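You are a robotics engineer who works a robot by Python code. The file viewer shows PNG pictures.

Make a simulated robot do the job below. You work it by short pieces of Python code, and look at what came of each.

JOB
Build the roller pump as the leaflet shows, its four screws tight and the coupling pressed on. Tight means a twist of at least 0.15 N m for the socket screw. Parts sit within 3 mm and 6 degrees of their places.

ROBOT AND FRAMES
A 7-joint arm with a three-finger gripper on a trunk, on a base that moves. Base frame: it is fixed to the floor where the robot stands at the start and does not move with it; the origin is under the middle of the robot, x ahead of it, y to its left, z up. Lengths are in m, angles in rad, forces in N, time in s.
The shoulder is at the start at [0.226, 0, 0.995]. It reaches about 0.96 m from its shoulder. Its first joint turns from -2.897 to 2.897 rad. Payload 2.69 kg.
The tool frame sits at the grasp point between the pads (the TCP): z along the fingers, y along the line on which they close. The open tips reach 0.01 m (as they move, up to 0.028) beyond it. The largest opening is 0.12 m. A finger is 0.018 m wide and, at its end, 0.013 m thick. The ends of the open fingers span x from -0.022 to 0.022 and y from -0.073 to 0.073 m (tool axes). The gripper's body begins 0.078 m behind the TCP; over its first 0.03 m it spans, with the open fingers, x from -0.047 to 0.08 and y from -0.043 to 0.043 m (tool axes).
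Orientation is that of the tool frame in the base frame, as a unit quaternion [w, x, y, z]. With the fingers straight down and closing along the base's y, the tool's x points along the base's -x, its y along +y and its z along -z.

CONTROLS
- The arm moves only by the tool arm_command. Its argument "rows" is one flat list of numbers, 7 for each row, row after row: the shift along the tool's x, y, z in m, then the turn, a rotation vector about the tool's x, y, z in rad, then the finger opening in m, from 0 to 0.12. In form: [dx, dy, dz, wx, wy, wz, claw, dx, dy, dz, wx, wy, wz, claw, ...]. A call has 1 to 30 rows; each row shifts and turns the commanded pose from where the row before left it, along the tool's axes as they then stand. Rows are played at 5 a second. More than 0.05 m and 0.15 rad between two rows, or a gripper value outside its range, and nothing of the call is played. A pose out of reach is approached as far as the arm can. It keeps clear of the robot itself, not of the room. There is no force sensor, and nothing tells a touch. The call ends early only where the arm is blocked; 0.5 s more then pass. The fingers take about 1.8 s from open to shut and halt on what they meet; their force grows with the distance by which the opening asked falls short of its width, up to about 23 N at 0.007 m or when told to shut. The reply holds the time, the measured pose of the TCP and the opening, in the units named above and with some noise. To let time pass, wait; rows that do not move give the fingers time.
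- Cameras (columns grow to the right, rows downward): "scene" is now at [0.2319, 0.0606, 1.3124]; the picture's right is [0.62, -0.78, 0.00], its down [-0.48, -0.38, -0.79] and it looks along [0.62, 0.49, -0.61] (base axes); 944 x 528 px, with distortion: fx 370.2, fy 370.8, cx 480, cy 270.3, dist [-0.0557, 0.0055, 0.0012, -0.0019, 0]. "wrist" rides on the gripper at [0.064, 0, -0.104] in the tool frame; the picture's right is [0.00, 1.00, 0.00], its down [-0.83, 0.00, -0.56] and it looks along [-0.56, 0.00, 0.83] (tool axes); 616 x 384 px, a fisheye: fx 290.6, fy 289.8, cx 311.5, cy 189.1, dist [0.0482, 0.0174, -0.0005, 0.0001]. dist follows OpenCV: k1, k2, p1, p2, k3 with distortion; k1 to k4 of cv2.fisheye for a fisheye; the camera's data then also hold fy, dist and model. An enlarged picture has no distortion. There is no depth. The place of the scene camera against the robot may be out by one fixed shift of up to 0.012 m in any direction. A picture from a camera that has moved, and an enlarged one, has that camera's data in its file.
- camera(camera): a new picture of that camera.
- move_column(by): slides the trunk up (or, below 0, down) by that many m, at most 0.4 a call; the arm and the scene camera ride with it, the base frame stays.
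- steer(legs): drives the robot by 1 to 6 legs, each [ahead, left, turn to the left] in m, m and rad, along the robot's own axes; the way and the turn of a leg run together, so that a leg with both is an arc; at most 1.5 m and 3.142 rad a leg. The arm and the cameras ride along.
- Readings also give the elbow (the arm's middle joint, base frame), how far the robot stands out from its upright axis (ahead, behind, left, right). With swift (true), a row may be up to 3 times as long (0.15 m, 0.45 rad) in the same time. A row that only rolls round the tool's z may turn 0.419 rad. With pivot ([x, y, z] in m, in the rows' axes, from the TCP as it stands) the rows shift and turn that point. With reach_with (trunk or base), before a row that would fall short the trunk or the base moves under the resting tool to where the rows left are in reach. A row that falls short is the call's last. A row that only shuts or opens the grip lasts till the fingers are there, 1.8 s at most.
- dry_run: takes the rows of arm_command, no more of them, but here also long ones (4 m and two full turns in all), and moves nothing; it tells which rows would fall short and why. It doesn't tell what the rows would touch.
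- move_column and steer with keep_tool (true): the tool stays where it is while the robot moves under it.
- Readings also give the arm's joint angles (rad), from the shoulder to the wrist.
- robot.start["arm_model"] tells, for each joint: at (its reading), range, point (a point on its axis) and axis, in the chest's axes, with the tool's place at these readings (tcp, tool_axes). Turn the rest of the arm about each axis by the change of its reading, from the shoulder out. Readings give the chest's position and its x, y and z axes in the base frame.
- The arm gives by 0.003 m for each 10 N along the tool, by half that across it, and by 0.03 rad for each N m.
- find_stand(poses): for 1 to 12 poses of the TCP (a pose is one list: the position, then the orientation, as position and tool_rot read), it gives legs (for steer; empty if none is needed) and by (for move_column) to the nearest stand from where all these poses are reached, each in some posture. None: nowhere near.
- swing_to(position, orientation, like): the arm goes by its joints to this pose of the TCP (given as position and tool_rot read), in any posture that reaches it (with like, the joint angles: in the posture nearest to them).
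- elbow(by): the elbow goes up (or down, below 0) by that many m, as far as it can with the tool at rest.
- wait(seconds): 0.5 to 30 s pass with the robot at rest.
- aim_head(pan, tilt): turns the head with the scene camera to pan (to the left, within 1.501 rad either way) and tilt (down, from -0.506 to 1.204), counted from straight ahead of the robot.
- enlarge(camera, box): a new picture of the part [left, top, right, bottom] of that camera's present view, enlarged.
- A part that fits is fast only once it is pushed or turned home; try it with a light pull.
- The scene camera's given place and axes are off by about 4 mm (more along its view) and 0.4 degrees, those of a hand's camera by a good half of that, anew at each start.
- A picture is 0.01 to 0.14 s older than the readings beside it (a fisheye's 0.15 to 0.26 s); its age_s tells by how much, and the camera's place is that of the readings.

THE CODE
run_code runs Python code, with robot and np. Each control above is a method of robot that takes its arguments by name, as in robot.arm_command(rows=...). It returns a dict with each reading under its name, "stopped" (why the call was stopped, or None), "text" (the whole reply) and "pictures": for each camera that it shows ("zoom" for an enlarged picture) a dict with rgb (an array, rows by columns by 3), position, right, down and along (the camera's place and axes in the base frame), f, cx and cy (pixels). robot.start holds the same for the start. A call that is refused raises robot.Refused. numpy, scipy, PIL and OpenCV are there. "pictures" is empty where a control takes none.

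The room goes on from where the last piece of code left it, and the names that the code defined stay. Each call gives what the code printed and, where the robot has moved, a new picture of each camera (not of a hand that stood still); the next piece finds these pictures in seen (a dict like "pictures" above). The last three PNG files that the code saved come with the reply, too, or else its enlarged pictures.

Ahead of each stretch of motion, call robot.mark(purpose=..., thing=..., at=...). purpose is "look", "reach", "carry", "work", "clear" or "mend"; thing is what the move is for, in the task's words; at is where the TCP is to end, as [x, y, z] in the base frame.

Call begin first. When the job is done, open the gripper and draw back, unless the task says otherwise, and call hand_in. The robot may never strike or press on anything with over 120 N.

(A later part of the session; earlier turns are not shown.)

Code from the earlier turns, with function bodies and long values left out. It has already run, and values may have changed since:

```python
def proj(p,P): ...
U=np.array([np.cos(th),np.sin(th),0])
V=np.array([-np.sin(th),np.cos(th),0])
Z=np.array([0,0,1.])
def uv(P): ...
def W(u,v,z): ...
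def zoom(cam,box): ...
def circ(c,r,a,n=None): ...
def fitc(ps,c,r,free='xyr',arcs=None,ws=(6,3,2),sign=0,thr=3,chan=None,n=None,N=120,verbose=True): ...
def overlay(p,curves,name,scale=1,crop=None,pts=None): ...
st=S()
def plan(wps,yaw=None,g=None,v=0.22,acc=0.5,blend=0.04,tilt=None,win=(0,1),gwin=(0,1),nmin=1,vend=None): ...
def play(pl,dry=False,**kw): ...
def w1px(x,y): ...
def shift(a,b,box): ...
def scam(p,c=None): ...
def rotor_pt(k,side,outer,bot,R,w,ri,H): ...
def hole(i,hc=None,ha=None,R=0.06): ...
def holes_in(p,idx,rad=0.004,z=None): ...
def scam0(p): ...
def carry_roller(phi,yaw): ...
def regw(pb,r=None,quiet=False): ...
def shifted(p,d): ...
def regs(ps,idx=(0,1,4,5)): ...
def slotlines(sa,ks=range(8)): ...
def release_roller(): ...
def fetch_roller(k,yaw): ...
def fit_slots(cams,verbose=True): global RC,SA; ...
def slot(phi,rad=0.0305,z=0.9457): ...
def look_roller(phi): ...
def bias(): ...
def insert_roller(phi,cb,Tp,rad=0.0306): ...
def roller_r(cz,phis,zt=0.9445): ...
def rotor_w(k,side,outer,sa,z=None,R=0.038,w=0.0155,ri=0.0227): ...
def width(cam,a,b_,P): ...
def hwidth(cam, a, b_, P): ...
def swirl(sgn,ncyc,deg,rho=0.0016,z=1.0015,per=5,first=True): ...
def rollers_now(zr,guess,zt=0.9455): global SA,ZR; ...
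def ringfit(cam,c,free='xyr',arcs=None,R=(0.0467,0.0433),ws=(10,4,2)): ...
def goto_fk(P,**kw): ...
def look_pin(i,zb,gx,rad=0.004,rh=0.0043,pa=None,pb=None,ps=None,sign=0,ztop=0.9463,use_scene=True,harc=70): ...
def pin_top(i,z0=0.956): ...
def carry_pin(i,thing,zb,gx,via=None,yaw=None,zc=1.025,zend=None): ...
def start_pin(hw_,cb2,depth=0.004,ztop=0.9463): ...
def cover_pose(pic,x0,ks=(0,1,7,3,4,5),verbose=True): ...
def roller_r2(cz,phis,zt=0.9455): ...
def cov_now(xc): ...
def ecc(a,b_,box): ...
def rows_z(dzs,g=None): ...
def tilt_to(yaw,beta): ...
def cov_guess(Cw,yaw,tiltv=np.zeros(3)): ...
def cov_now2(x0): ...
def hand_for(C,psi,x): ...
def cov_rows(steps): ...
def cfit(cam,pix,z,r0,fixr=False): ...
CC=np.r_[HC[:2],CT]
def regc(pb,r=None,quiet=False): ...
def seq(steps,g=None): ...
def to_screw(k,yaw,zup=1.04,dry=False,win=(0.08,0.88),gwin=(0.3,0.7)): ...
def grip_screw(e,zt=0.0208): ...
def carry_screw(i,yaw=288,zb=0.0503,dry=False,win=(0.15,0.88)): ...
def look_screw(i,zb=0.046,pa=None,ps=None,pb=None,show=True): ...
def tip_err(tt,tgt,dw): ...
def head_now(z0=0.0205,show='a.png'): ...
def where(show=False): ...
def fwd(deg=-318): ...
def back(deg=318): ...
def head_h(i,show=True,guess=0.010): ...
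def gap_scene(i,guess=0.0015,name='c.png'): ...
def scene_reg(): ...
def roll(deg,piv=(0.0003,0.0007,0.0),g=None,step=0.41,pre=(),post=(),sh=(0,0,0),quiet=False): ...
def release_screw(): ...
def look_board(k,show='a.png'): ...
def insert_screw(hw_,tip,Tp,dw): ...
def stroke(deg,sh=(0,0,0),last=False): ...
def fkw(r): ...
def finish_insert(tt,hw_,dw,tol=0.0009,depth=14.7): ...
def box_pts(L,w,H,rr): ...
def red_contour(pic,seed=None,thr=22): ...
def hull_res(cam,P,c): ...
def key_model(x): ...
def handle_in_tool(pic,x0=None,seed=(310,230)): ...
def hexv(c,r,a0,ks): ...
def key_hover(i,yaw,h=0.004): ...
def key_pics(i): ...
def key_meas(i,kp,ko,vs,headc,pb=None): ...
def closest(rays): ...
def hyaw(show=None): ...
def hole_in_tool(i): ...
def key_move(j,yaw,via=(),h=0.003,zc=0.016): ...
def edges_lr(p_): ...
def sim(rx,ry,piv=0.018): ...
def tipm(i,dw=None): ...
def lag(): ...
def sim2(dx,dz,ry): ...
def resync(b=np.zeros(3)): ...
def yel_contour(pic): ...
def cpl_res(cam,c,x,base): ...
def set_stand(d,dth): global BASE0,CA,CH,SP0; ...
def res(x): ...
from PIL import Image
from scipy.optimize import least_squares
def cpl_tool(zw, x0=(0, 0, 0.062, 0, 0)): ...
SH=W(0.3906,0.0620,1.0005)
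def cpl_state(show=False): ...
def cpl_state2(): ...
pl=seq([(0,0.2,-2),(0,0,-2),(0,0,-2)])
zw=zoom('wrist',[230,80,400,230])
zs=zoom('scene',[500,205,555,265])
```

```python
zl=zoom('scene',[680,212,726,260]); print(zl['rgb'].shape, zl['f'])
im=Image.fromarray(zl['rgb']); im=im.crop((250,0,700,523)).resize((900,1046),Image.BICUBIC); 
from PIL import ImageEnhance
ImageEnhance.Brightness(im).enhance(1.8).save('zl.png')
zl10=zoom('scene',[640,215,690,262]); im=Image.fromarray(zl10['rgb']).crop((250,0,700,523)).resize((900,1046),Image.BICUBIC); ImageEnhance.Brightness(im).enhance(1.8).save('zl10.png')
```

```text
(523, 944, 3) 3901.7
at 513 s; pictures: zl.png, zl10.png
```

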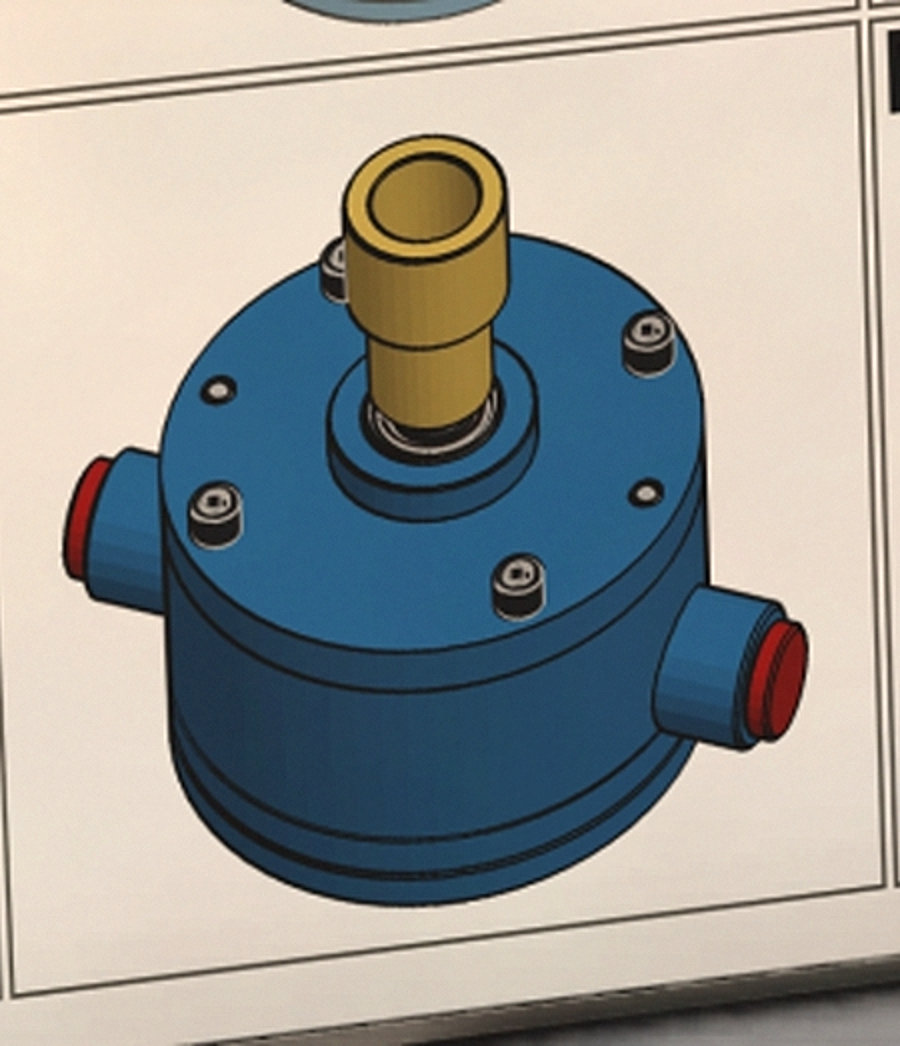

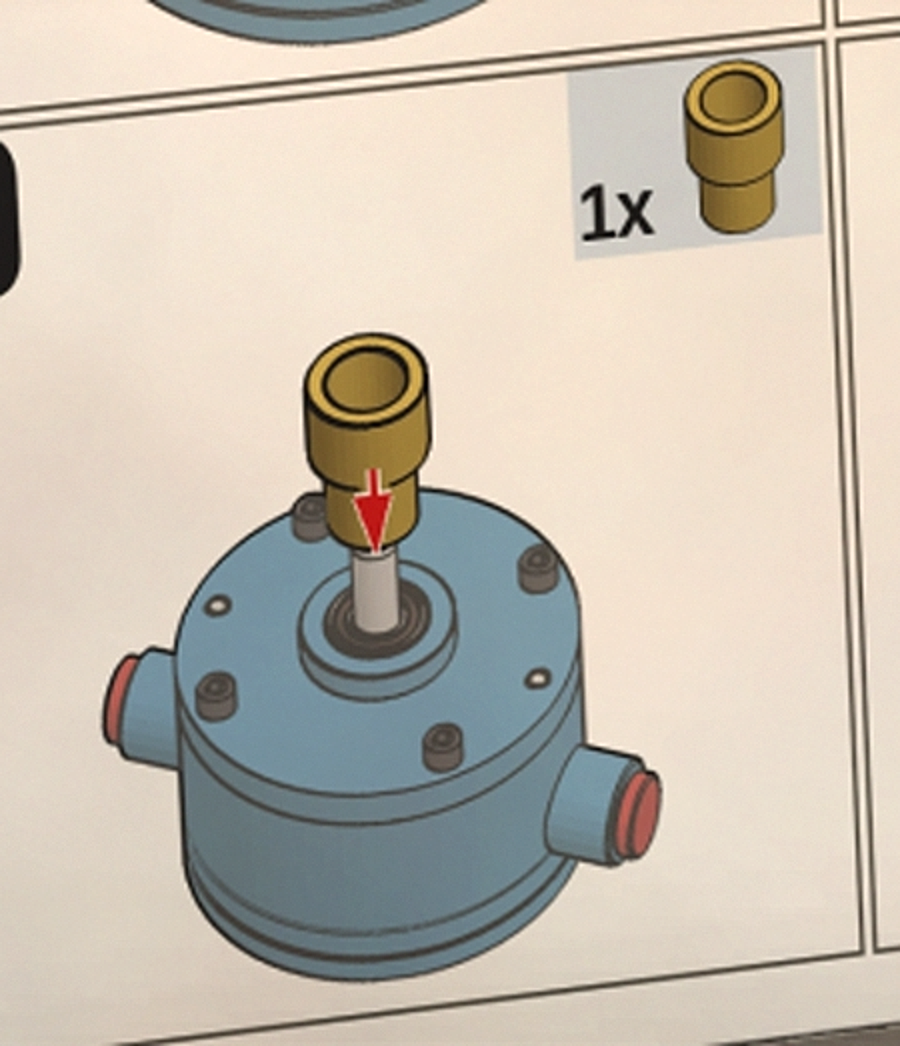

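```python
p0=st.p.copy()
def R_(dz,g,du=0,dv=0): return (p0+(Z*dz+U*du+V*dv)*1e-3,st.yaw,st.tilt.copy(),g)
pl=[R_(3.5,0.052),R_(5,0.052),R_(8,0.052),R_(20,0.052),R_(32,0.052,0,0.3),R_(36,0.052,0.3,0.6),R_(36,0.026,0.3,0.6),R_(34,0.026,0.3,0.6),R_(33,0.026,0.3,0.6)]
robot.mark(purpose='reach',thing='coupling',at=[float(x) for x in pl[-1][0]])
r=play(pl+[pl[-1]])
def tcp_state():
    pb=zoom('wrist',[170,0,460,220]); d=regc(pb,quiet=True); Tp,TR=fkw(st.r)
    tip=Tp+d+TR[:,2]*0.0283
    print('d',np.round(1e3*np.array([d@U,d@V,d[2]]),2),'tips - axis (u,v), above boss top mm',np.round(1e3*(uv(tip)-np.r_[uv(SH)[:2],0.9685]),2),'chest',st.r['chest axes'][0][2],st.r['chest axes'][1][2])
    return d
d=tcp_state()
zw=zoom('wrist',[230,50,400,200]); Image.fromarray(zw['rgb']).save('zw.png')
zs=zoom('scene',[497,195,557,262]); Image.fromarray(zs['rgb']).save('zs.png')
```

```text
t 515.6 cmd [0.3893 0.0621 1.07  ] yaw 100.0 | fk-cmd mm [ 1.2 -0.1  1.6] read-cmd [2.9 0.3 2.3] rot mrad [5.7 2.9 0.4] grip 0.0262
   q [-0.182, 2.042, 1.412, 0.983, 1.244, 1.955, 0.49] elbow [0.1619 0.2973 1.1648] chest [0.2014, 0.4946, 0.9949] 
d [ 0.03 -0.71  1.34] tips - axis (u,v), above boss top mm [-0.15 -0.57 76.12] chest 0.0 0.0
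at 516 s; pictures: scene, wrist, zw.png, zs.png
```

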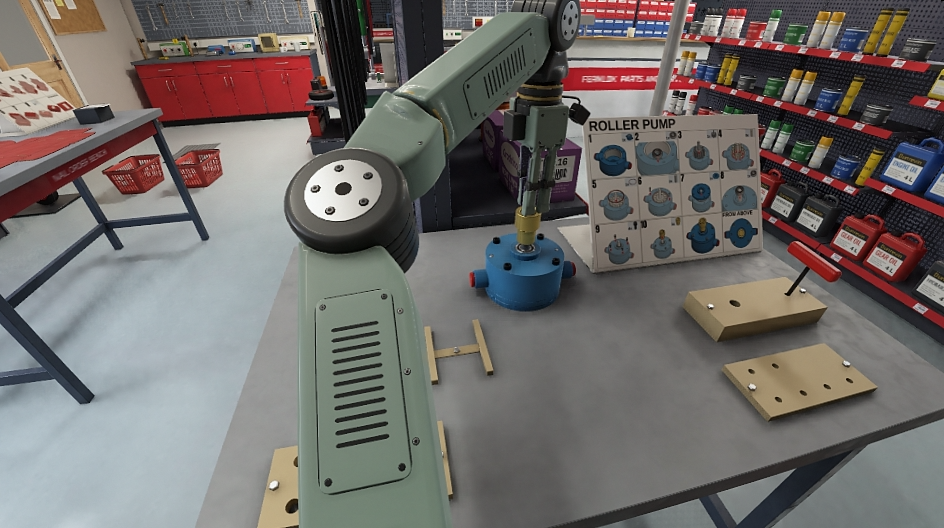

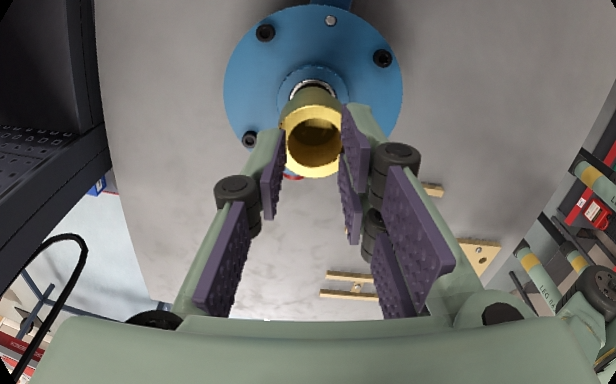

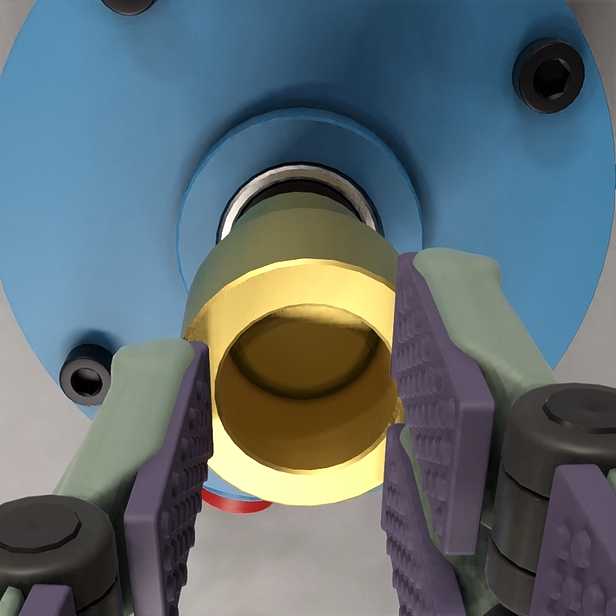

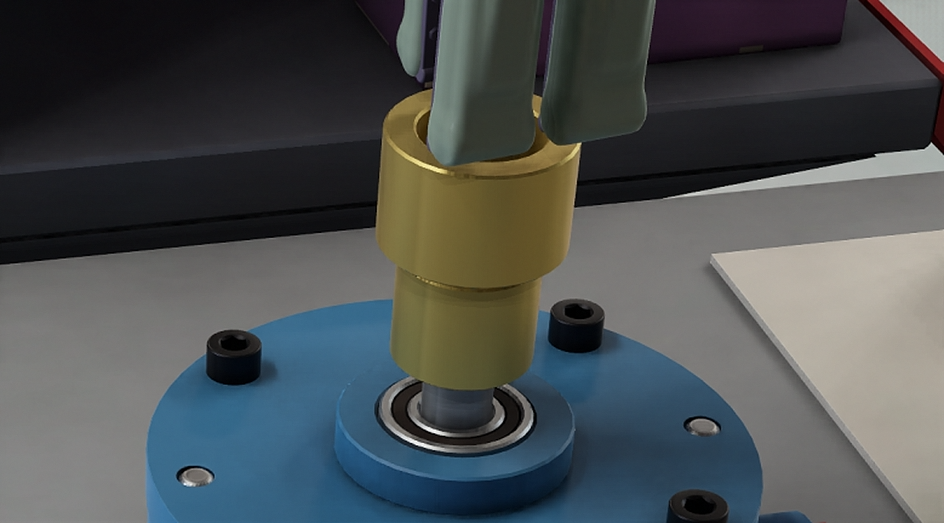

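```python
def gap(save=None):
    zs=zoom('scene',[497,205,557,272]); cs=scam(zs)
    h,_=fitc(cs,CC,0.07,free='yz',arcs=[(60,300)],ws=(12,5,2),verbose=False) if False else (None,None)
    im=zs['rgb'].astype(float)
    # yellow lower edge, column by column, and boss top front edge
    y=(im[...,0]+im[...,1])/2-im[...,2]
    x0=int(proj(cs,W(0.3904,0.0622,0.975)[None])[0,0])
    out=[]
    for x in range(x0-15,x0+16,3):
        col=y[:,x-1:x+2].mean(1); k=np.where(col>30)[0].max(); out.append(k)
    yb=np.max(out)
    # boss: brightest step (top face -> side)
    pbf=proj(cs,circ(W(0.3901,0.0623,0.9685),0.027,np.linspace(0,2*np.pi,200))); k=np.argmax(pbf[:,1]); xb,yb0=pbf[k]
    col=im[:,int(xb)-6:int(xb)+7,2].mean(1); gcol=np.diff(col); lo=int(yb0)-14; kk=lo+np.argmin(gcol[lo:lo+28])+0.5
    off=kk-yb0
    zz=np.arange(0.9685,0.995,0.0001); ys=np.array([proj(cs,circ(W(0.3901,0.0623,z_),0.0155,np.linspace(0,2*np.pi,100)))[:,1].max() for z_ in zz])+off
    g_=np.interp(-(yb+0.5),-ys,zz)-0.9685
    print('coupling bottom px',yb,'boss px',kk,'off %.1f'%off,'gap mm %.2f'%(g_*1e3))
    if save: Image.fromarray(zs['rgb']).save(save)
    return g_
gap('zs.png')
```

```text
coupling bottom px 309 boss px 402.5 off 7.4 gap mm 16.65
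at 516 s; pictures: zs.png
```

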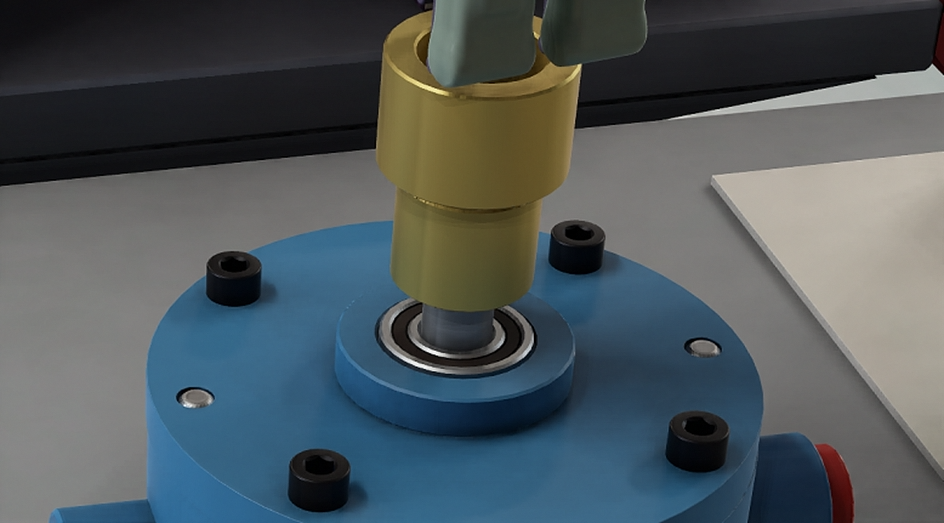

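```python
pl=seq([(0,0.4,-3),(0,0,-2.5),(0,0,-2.5),(0,0,-2.5),(0,0,-2.5),(0,0,-2),(0,0,-2)])
robot.mark(purpose='work',thing='coupling',at=[float(x) for x in pl[-1][0]])
r=play(pl+[pl[-1]]*2)
d=tcp_state(); gap('zs.png')
zw=zoom('wrist',[230,50,400,200]); Image.fromarray(zw['rgb']).save('zw.png')
```

```text
t 517.5 cmd [0.3893 0.0625 1.053 ] yaw 100.0 | fk-cmd mm [1.3 0.7 6.9] read-cmd [2.6 0.8 5.3] rot mrad [ 1.3 -7.   2.1] grip 0.0269
   q [-0.209, 2.025, 1.408, 1.035, 1.248, 1.925, 0.469] elbow [0.1651 0.307  1.1573] chest [0.2009, 0.4946, 0.995] 
d [ 0.05 -0.5   0.13] tips - axis (u,v), above boss top mm [ 0.2   0.77 63.26] chest 0.0007 -0.0002
coupling bottom px 338 boss px 402.5 off 7.4 gap mm 9.22
at 518 s; pictures: scene, wrist, zs.png, zw.png
```

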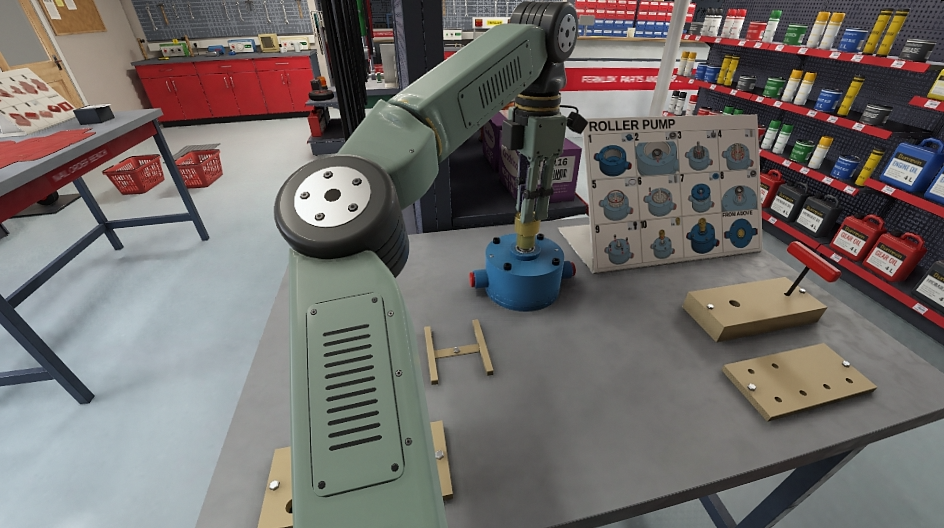

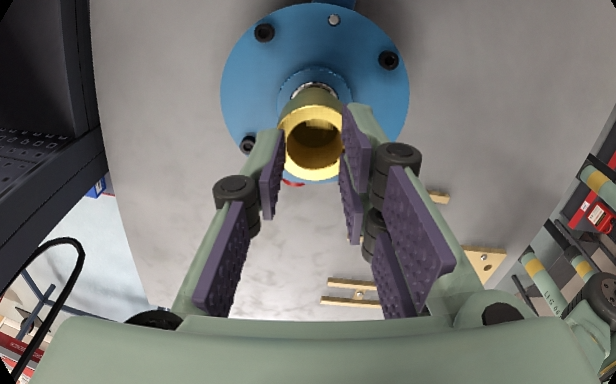

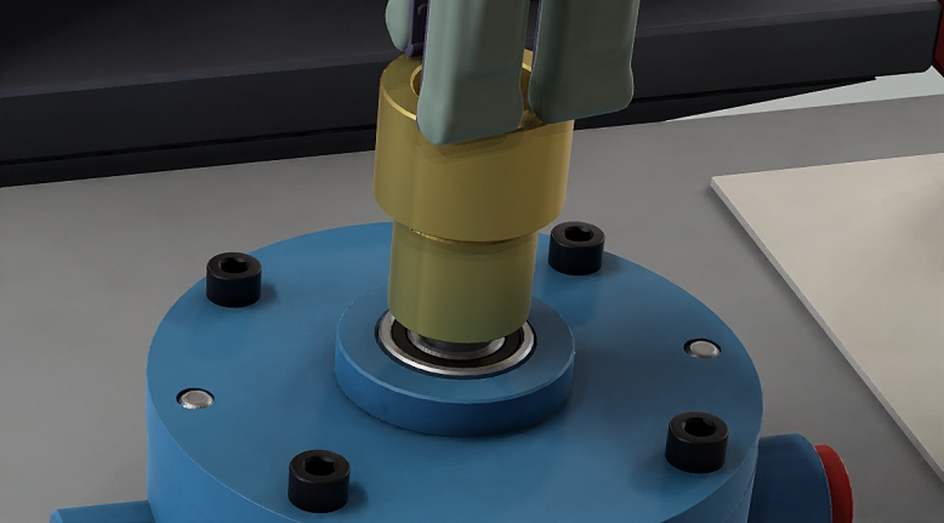

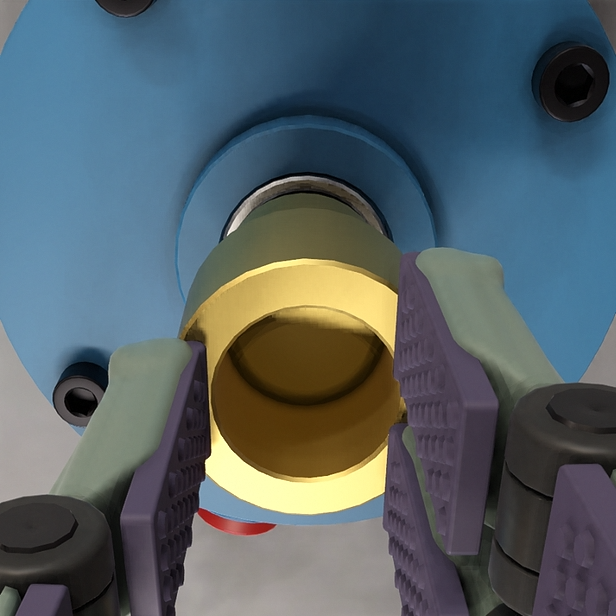

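```python
pl=seq([(0,-0.3,-2),(0,0,-2),(0,0,-2)])
robot.mark(purpose='work',thing='coupling',at=[float(x) for x in pl[-1][0]])
r=play(pl+[pl[-1]]*2)
d=tcp_state(); gap('zs.png')
zw=zoom('wrist',[230,50,400,200]); Image.fromarray(zw['rgb']).save('zw.png')
```

```text
t 518.7 cmd [0.3893 0.0622 1.047 ] yaw 100.0 | fk-cmd mm [ 0.2  0.4 12.3] read-cmd [ 2.3  0.9 11. ] rot mrad [ 1.5 -9.5  1.3] grip 0.0269
   q [-0.209, 2.023, 1.408, 1.04, 1.25, 1.922, 0.466] elbow [0.1651 0.307  1.1573] chest [0.2003, 0.4951, 0.9951] 
d [ 0.89 -0.06  0.38] tips - axis (u,v), above boss top mm [ 0.11  0.58 62.84] chest 0.0015 -0.0006
coupling bottom px 342 boss px 404.5 off 9.4 gap mm 8.70
at 519 s; pictures: scene, wrist, zs.png, zw.png
```

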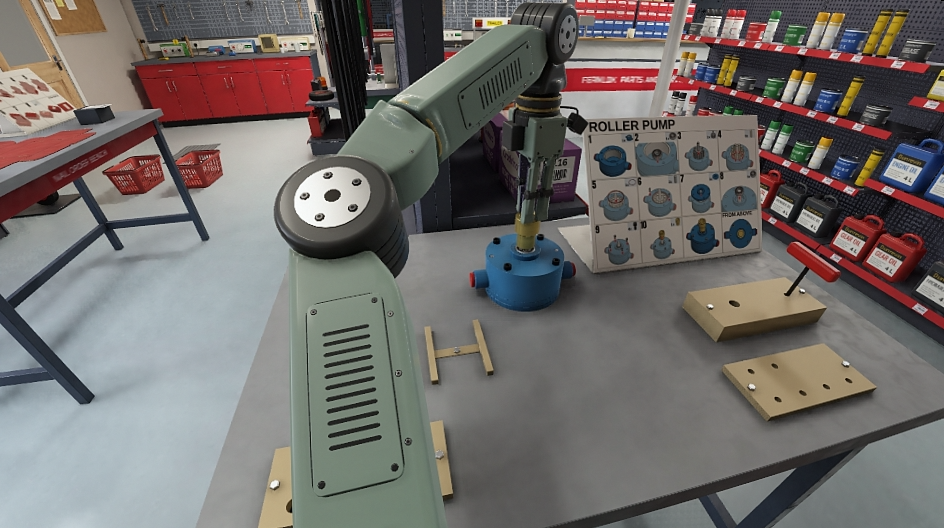

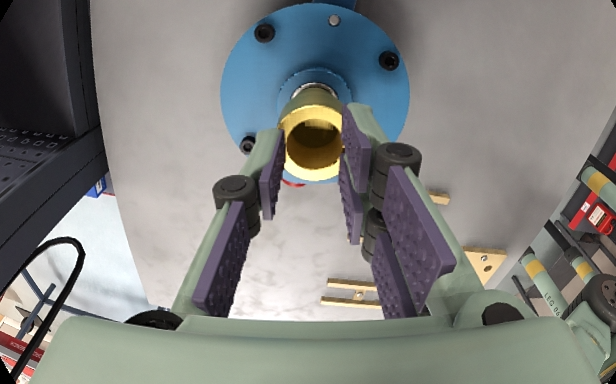

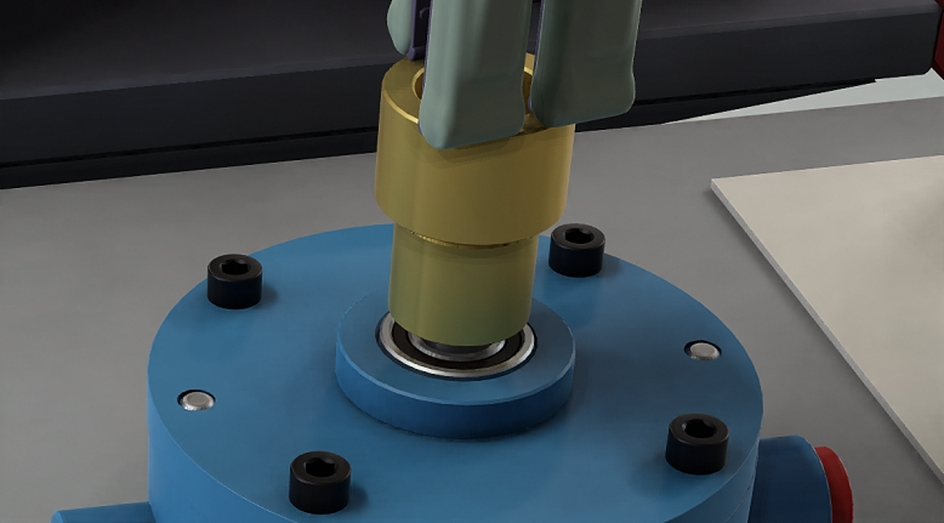

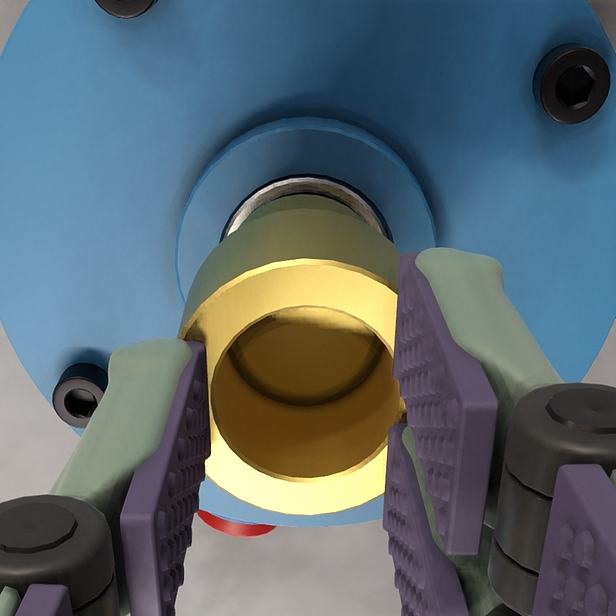

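```python
from scipy.ndimage import map_coordinates, gaussian_filter
from scipy.optimize import minimize
L_=np.array(Image.open('zl.png').convert('RGB')).astype(float).max(2); Lg=gaussian_filter(L_,1.0)
# affine drawing model: centre c, horizontal axes ex,ey (px/mm), vertical ez; small perspective k
def PR(x,r,z,a):
    X=r*np.cos(a);Y=r*np.sin(a); q=np.c_[x[2]*X+x[5]*z, x[3]*X+x[4]*Y+x[6]*z]
    w=1+x[7]*q[:,0]*1e-4+x[8]*q[:,1]*1e-4
    return q/w[:,None]+x[:2]
x=np.array([432,440,3.88,-0.4,2.95,-0.09,-3.3,0,0, 10,27,8,12.])
def curves(x):
    hb,rb,gp,tc=x[9:13]; d_=np.radians
    return [(70,0,d_(np.linspace(-65,225,90))),(rb,hb,d_(np.linspace(-40,215,50))),(rb,0,d_(np.linspace(20,160,30))),(70,-tc,d_(np.linspace(15,165,50))),
            (15.9,hb+gp,d_(np.linspace(15,165,24))),(20.9,hb+gp+29.2,d_(np.linspace(20,160,30))),(20.6,hb+gp+55.5,d_(np.linspace(0,360,60))),(14.2,hb+gp+55.6,d_(np.linspace(0,360,40)))]
for w in (9,6,4,3):
    obs=[]
    for i,(r_,z_,a) in enumerate(curves(x)):
        q=PR(x,r_,z_,a); q2=PR(x,r_,z_,a+0.01); t=q2-q; t/=np.linalg.norm(t,axis=1)[:,None]; n=np.c_[t[:,1],-t[:,0]]
        s_=np.linspace(-w,w,4*w+1); P=q[:,None]+n[:,None]*s_[None,:,None]; v=map_coordinates(Lg,[P[...,1],P[...,0]],order=1)
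        if i==4:
            k=np.argmin(np.diff(v,axis=1),axis=1); off=s_[k]+2.0
        else: off=s_[np.argmin(v,axis=1)]
        obs.append((q+n*off[:,None],n))
    def res(y): return np.concatenate([((PR(y,*c)-o[0])*o[1]).sum(1) for c,o in zip(curves(y),obs)])
    s=least_squares(res,x,loss='cauchy'); x=s.x
print('boss h %.1f r %.1f gap %.1f cover t %.1f'%tuple(x[9:13]),'med',np.median(np.abs(s.fun)).round(2),x[:9])
zs=zoom('scene',[510,228,542,262]); Image.fromarray(zs['rgb']).save('zs.png')
cs=scam(zs)
a=np.linspace(0,2*np.pi,120)
hb_,rb_=fitc(cs,W(0.3901,0.0623,0.9685)-Z*0.002,0.027,free='yz',arcs=[(110,230)],ws=(25,10,4),chan=[0,0,1]) 
hc_,_=fitc(cs,hb_+Z*0.008,0.0157,free='z',arcs=[(120,220)],ws=(12,6,4),chan=[1,0,0])
print('gap real %.2f'%(1e3*(hc_[2]-hb_[2])))
overlay(cs,[circ(hb_,0.027,a),circ(hc_,0.0157,a)],'o.png')
```

```text
boss h 9.7 r 26.5 gap 8.8 cover t 12.0 med 0.47 [433.6247 441.9468   3.8884  -0.3576   2.9834  -0.1217  -3.2777   0.3027   0.0723]
uvz [0.3902 0.0626 0.9659] r 0.02700 n 40 med 0.19 inl 0.97
uvz [0.3902 0.0626 0.974 ] r 0.01570 n 32 med 0.49 inl 0.75
gap real 8.04
at 519 s; pictures: zs.png, o.png
```

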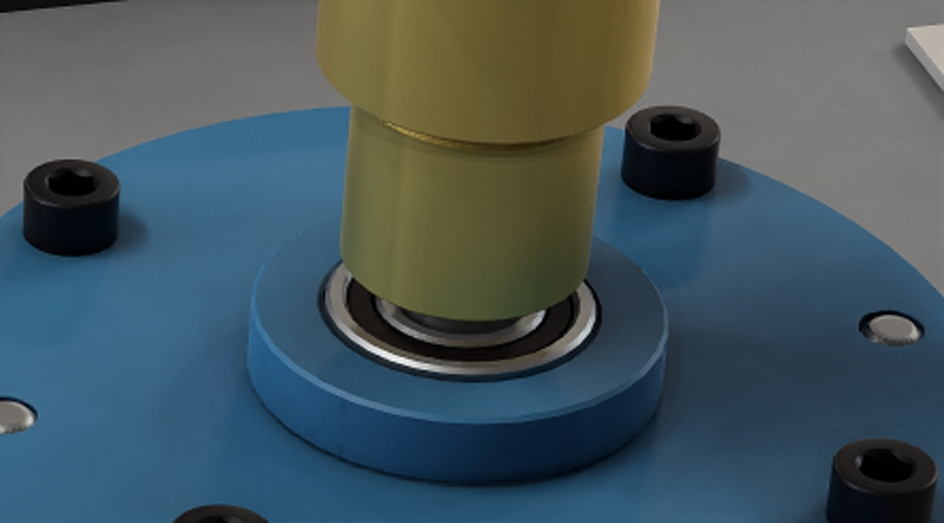

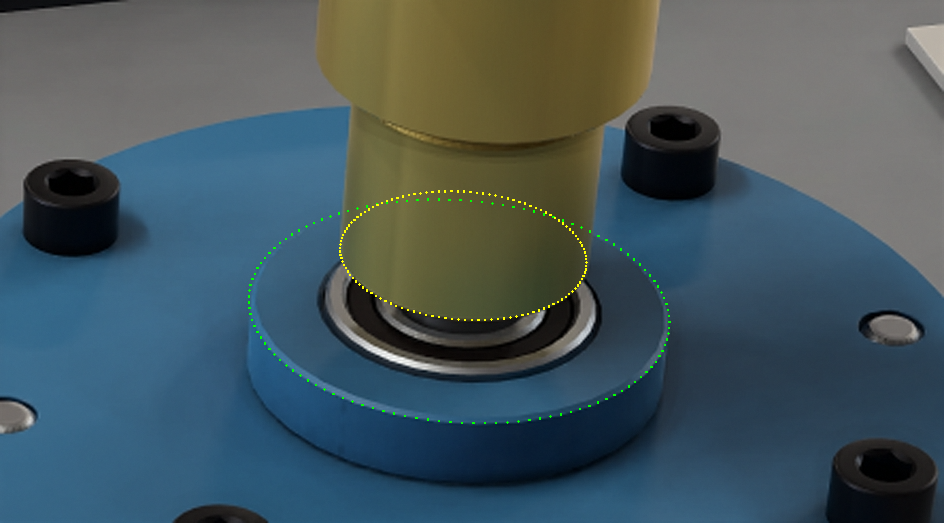

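```python
tgt=W(0.32,0.16,1.15)
pl=rows_z([5,7])
st_save=(st.p.copy(),st.g)
st.p=pl[-1][0].copy()
pl2=plan([st.p+Z*0.06,tgt],g=0.08,v=0.18,acc=0.45,blend=0.04,gwin=(0.2,0.9))
st.p=st_save[0]
pl=pl+pl2
for p in pl: print(np.round(uv(p[0]),4),round(p[3],3))
play(pl,dry=True)
robot.mark(purpose='clear',thing='coupling',at=[float(x) for x in tgt])
r=play(pl+[pl[-1]])
gap()
zs=zoom('scene',[465,205,585,315]); Image.fromarray(zs['rgb']).save('zs.png')
zk=zoom('scene',[670,225,890,425]); Image.fromarray(zk['rgb']).save('zk.png')
```

```text
[0.3893 0.0622 1.052 ] 0.026
[0.3893 0.0622 1.059 ] 0.026
[0.3893 0.0622 1.0675] 0.026
[0.3885 0.0633 1.0929] 0.033
[0.3776 0.0788 1.1212] 0.044
[0.3586 0.1055 1.1327] 0.055
[0.339  0.1331 1.1415] 0.066
[0.3248 0.1533 1.1479] 0.077
[0.32 0.16 1.15] 0.08
would fall short: row 7 (row 7: joint 2, 6 at its end (1 is at the shoulder); short by 0.024 m and 0.0 rad; no clear posture reaches the last pose from here; it does with the base 0.2 m ahead and 0.0 to the left; it does with the tool turned by [0.122, -0.227, 0.0] rad about the base axes; with reach_with the robot looks for a place from which the rows are in reach)
t 520.6 cmd [0.32 0.16 1.15] yaw 100.0 | fk-cmd mm [ 31.1 -45.2 -13.3] read-cmd [ 32.5 -45.  -13.8] rot mrad [-4.3 -6.8 -1.7] grip 0.0655
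   q [-0.36, 2.154, 1.325, 1.094, 1.119, 2.011, 0.482] elbow [0.1354 0.3492 1.1997] chest [0.203, 0.4936, 0.9971] 
coupling bottom px 344 boss px 407.5 off 12.4 gap mm 8.96
at 521 s; pictures: scene, wrist, zs.png, zk.png
```

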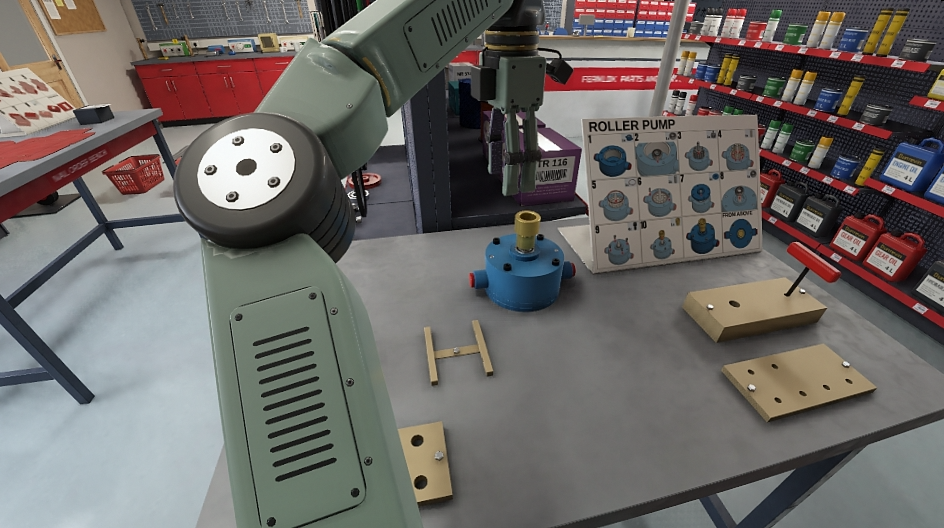

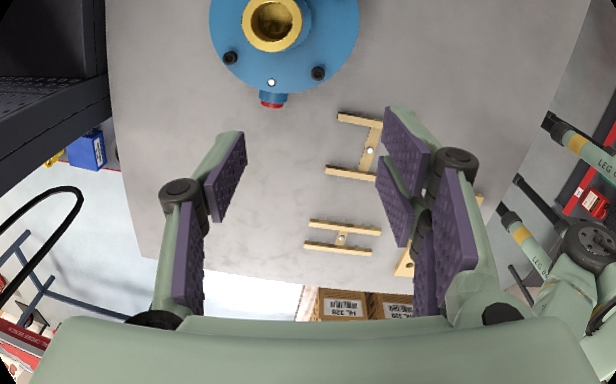

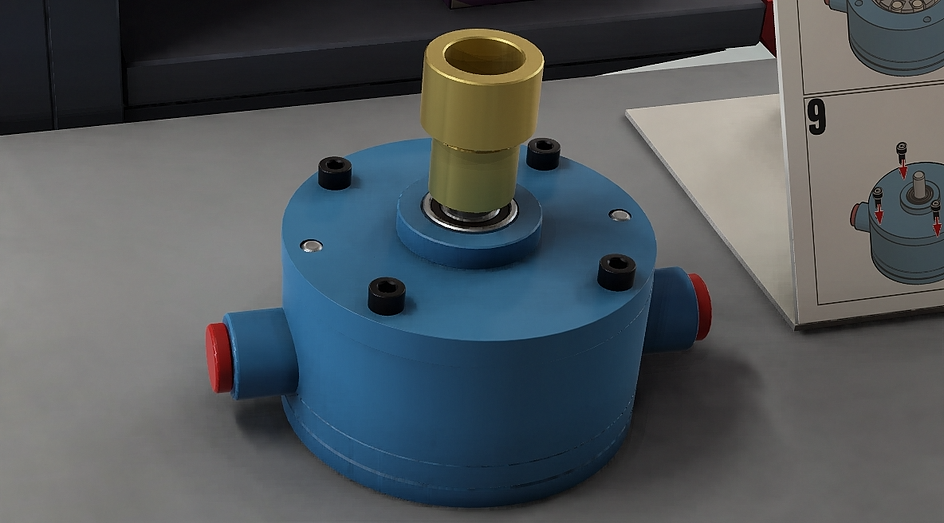

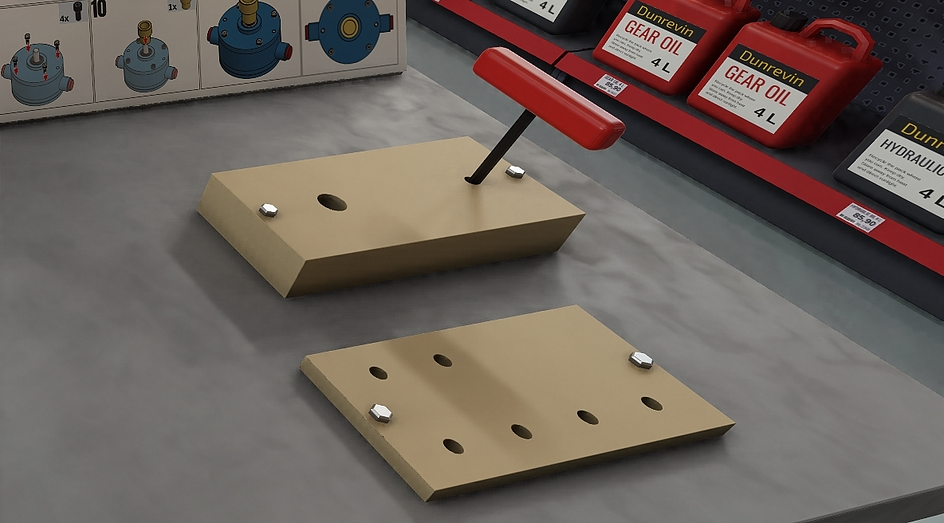

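```python
zs=zoom('scene',[510,228,542,262]); cs=scam(zs)
hb_,rb_=fitc(cs,W(0.3901,0.0623,0.9655),0.027,free='yz',arcs=[(110,230)],ws=(20,10,4),chan=[0,0,1]) 
hc_,_=fitc(cs,hb_+Z*0.008,0.0157,free='z',arcs=[(120,220)],ws=(12,6,4),chan=[1,0,0])
print('gap real %.2f'%(1e3*(hc_[2]-hb_[2])))
overlay(cs,[circ(hb_,0.027,a),circ(hc_,0.0157,a)],'o.png')
zw=zoom('wrist',[190,0,380,130]); Image.fromarray(zw['rgb']).save('zw.png')
print(st.r['text'][:600])
```

```text
uvz [0.3903 0.063  0.9652] r 0.02700 n 40 med 0.23 inl 1.00
uvz [0.3903 0.063  0.9734] r 0.01570 n 32 med 0.63 inl 0.75
gap real 8.17
t: 520.6
position: [0.8311, 0.5348, 1.1362]
tool_rot: [0.0, 0.86, -0.51, 0.005]
grip_width: 0.0655
joint angles: [-0.36, 2.154, 1.325, 1.094, 1.119, 2.011, 0.482]
elbow: [0.5504, 0.6872, 1.1997]
out of reach, approached as far as the arm can: row 7 (row 7: joint 2, 6 at its end (1 is at the shoulder); short by 0.023 m and 0.0 rad)
joints allow a turn about the tool's z of: [2.443, -3.491]
trunk travel left (down, up): [-0.573, 0.04]
robot x, y, heading: [0.0793, 0.453, 0.326]
stands out: [0.79, 0.306, 0.306, 0.306]
chest position: [0.203, 0.4936, 0.9971]
chest axes: [[0.9485, 0.3167, -0.0002],
at 521 s; pictures: o.png, zw.png
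```

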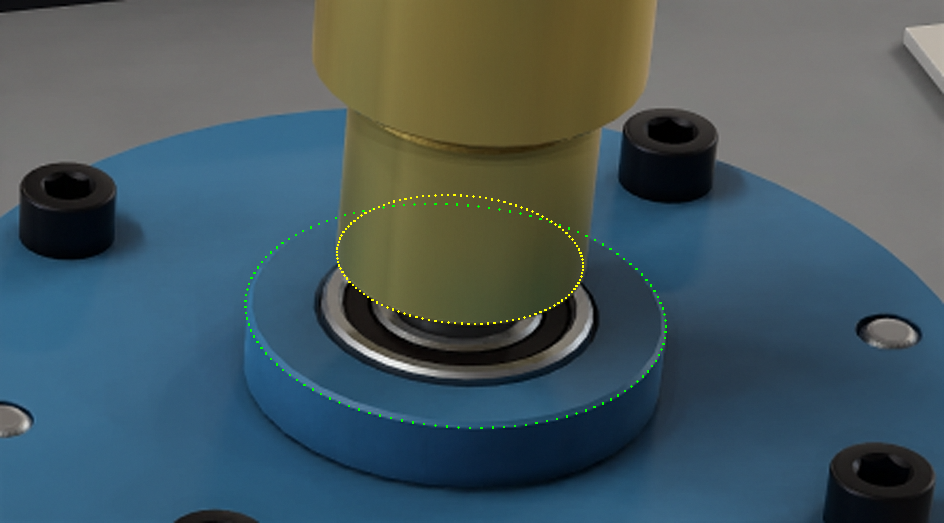

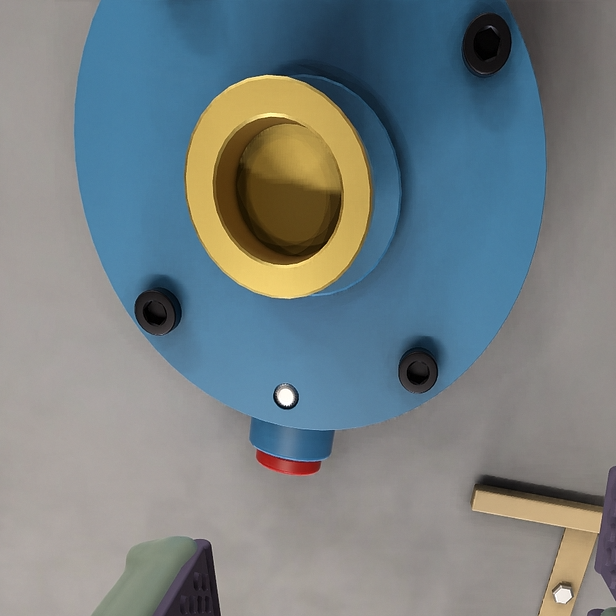

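Request:
hand_in()

```text
Handed in.
```

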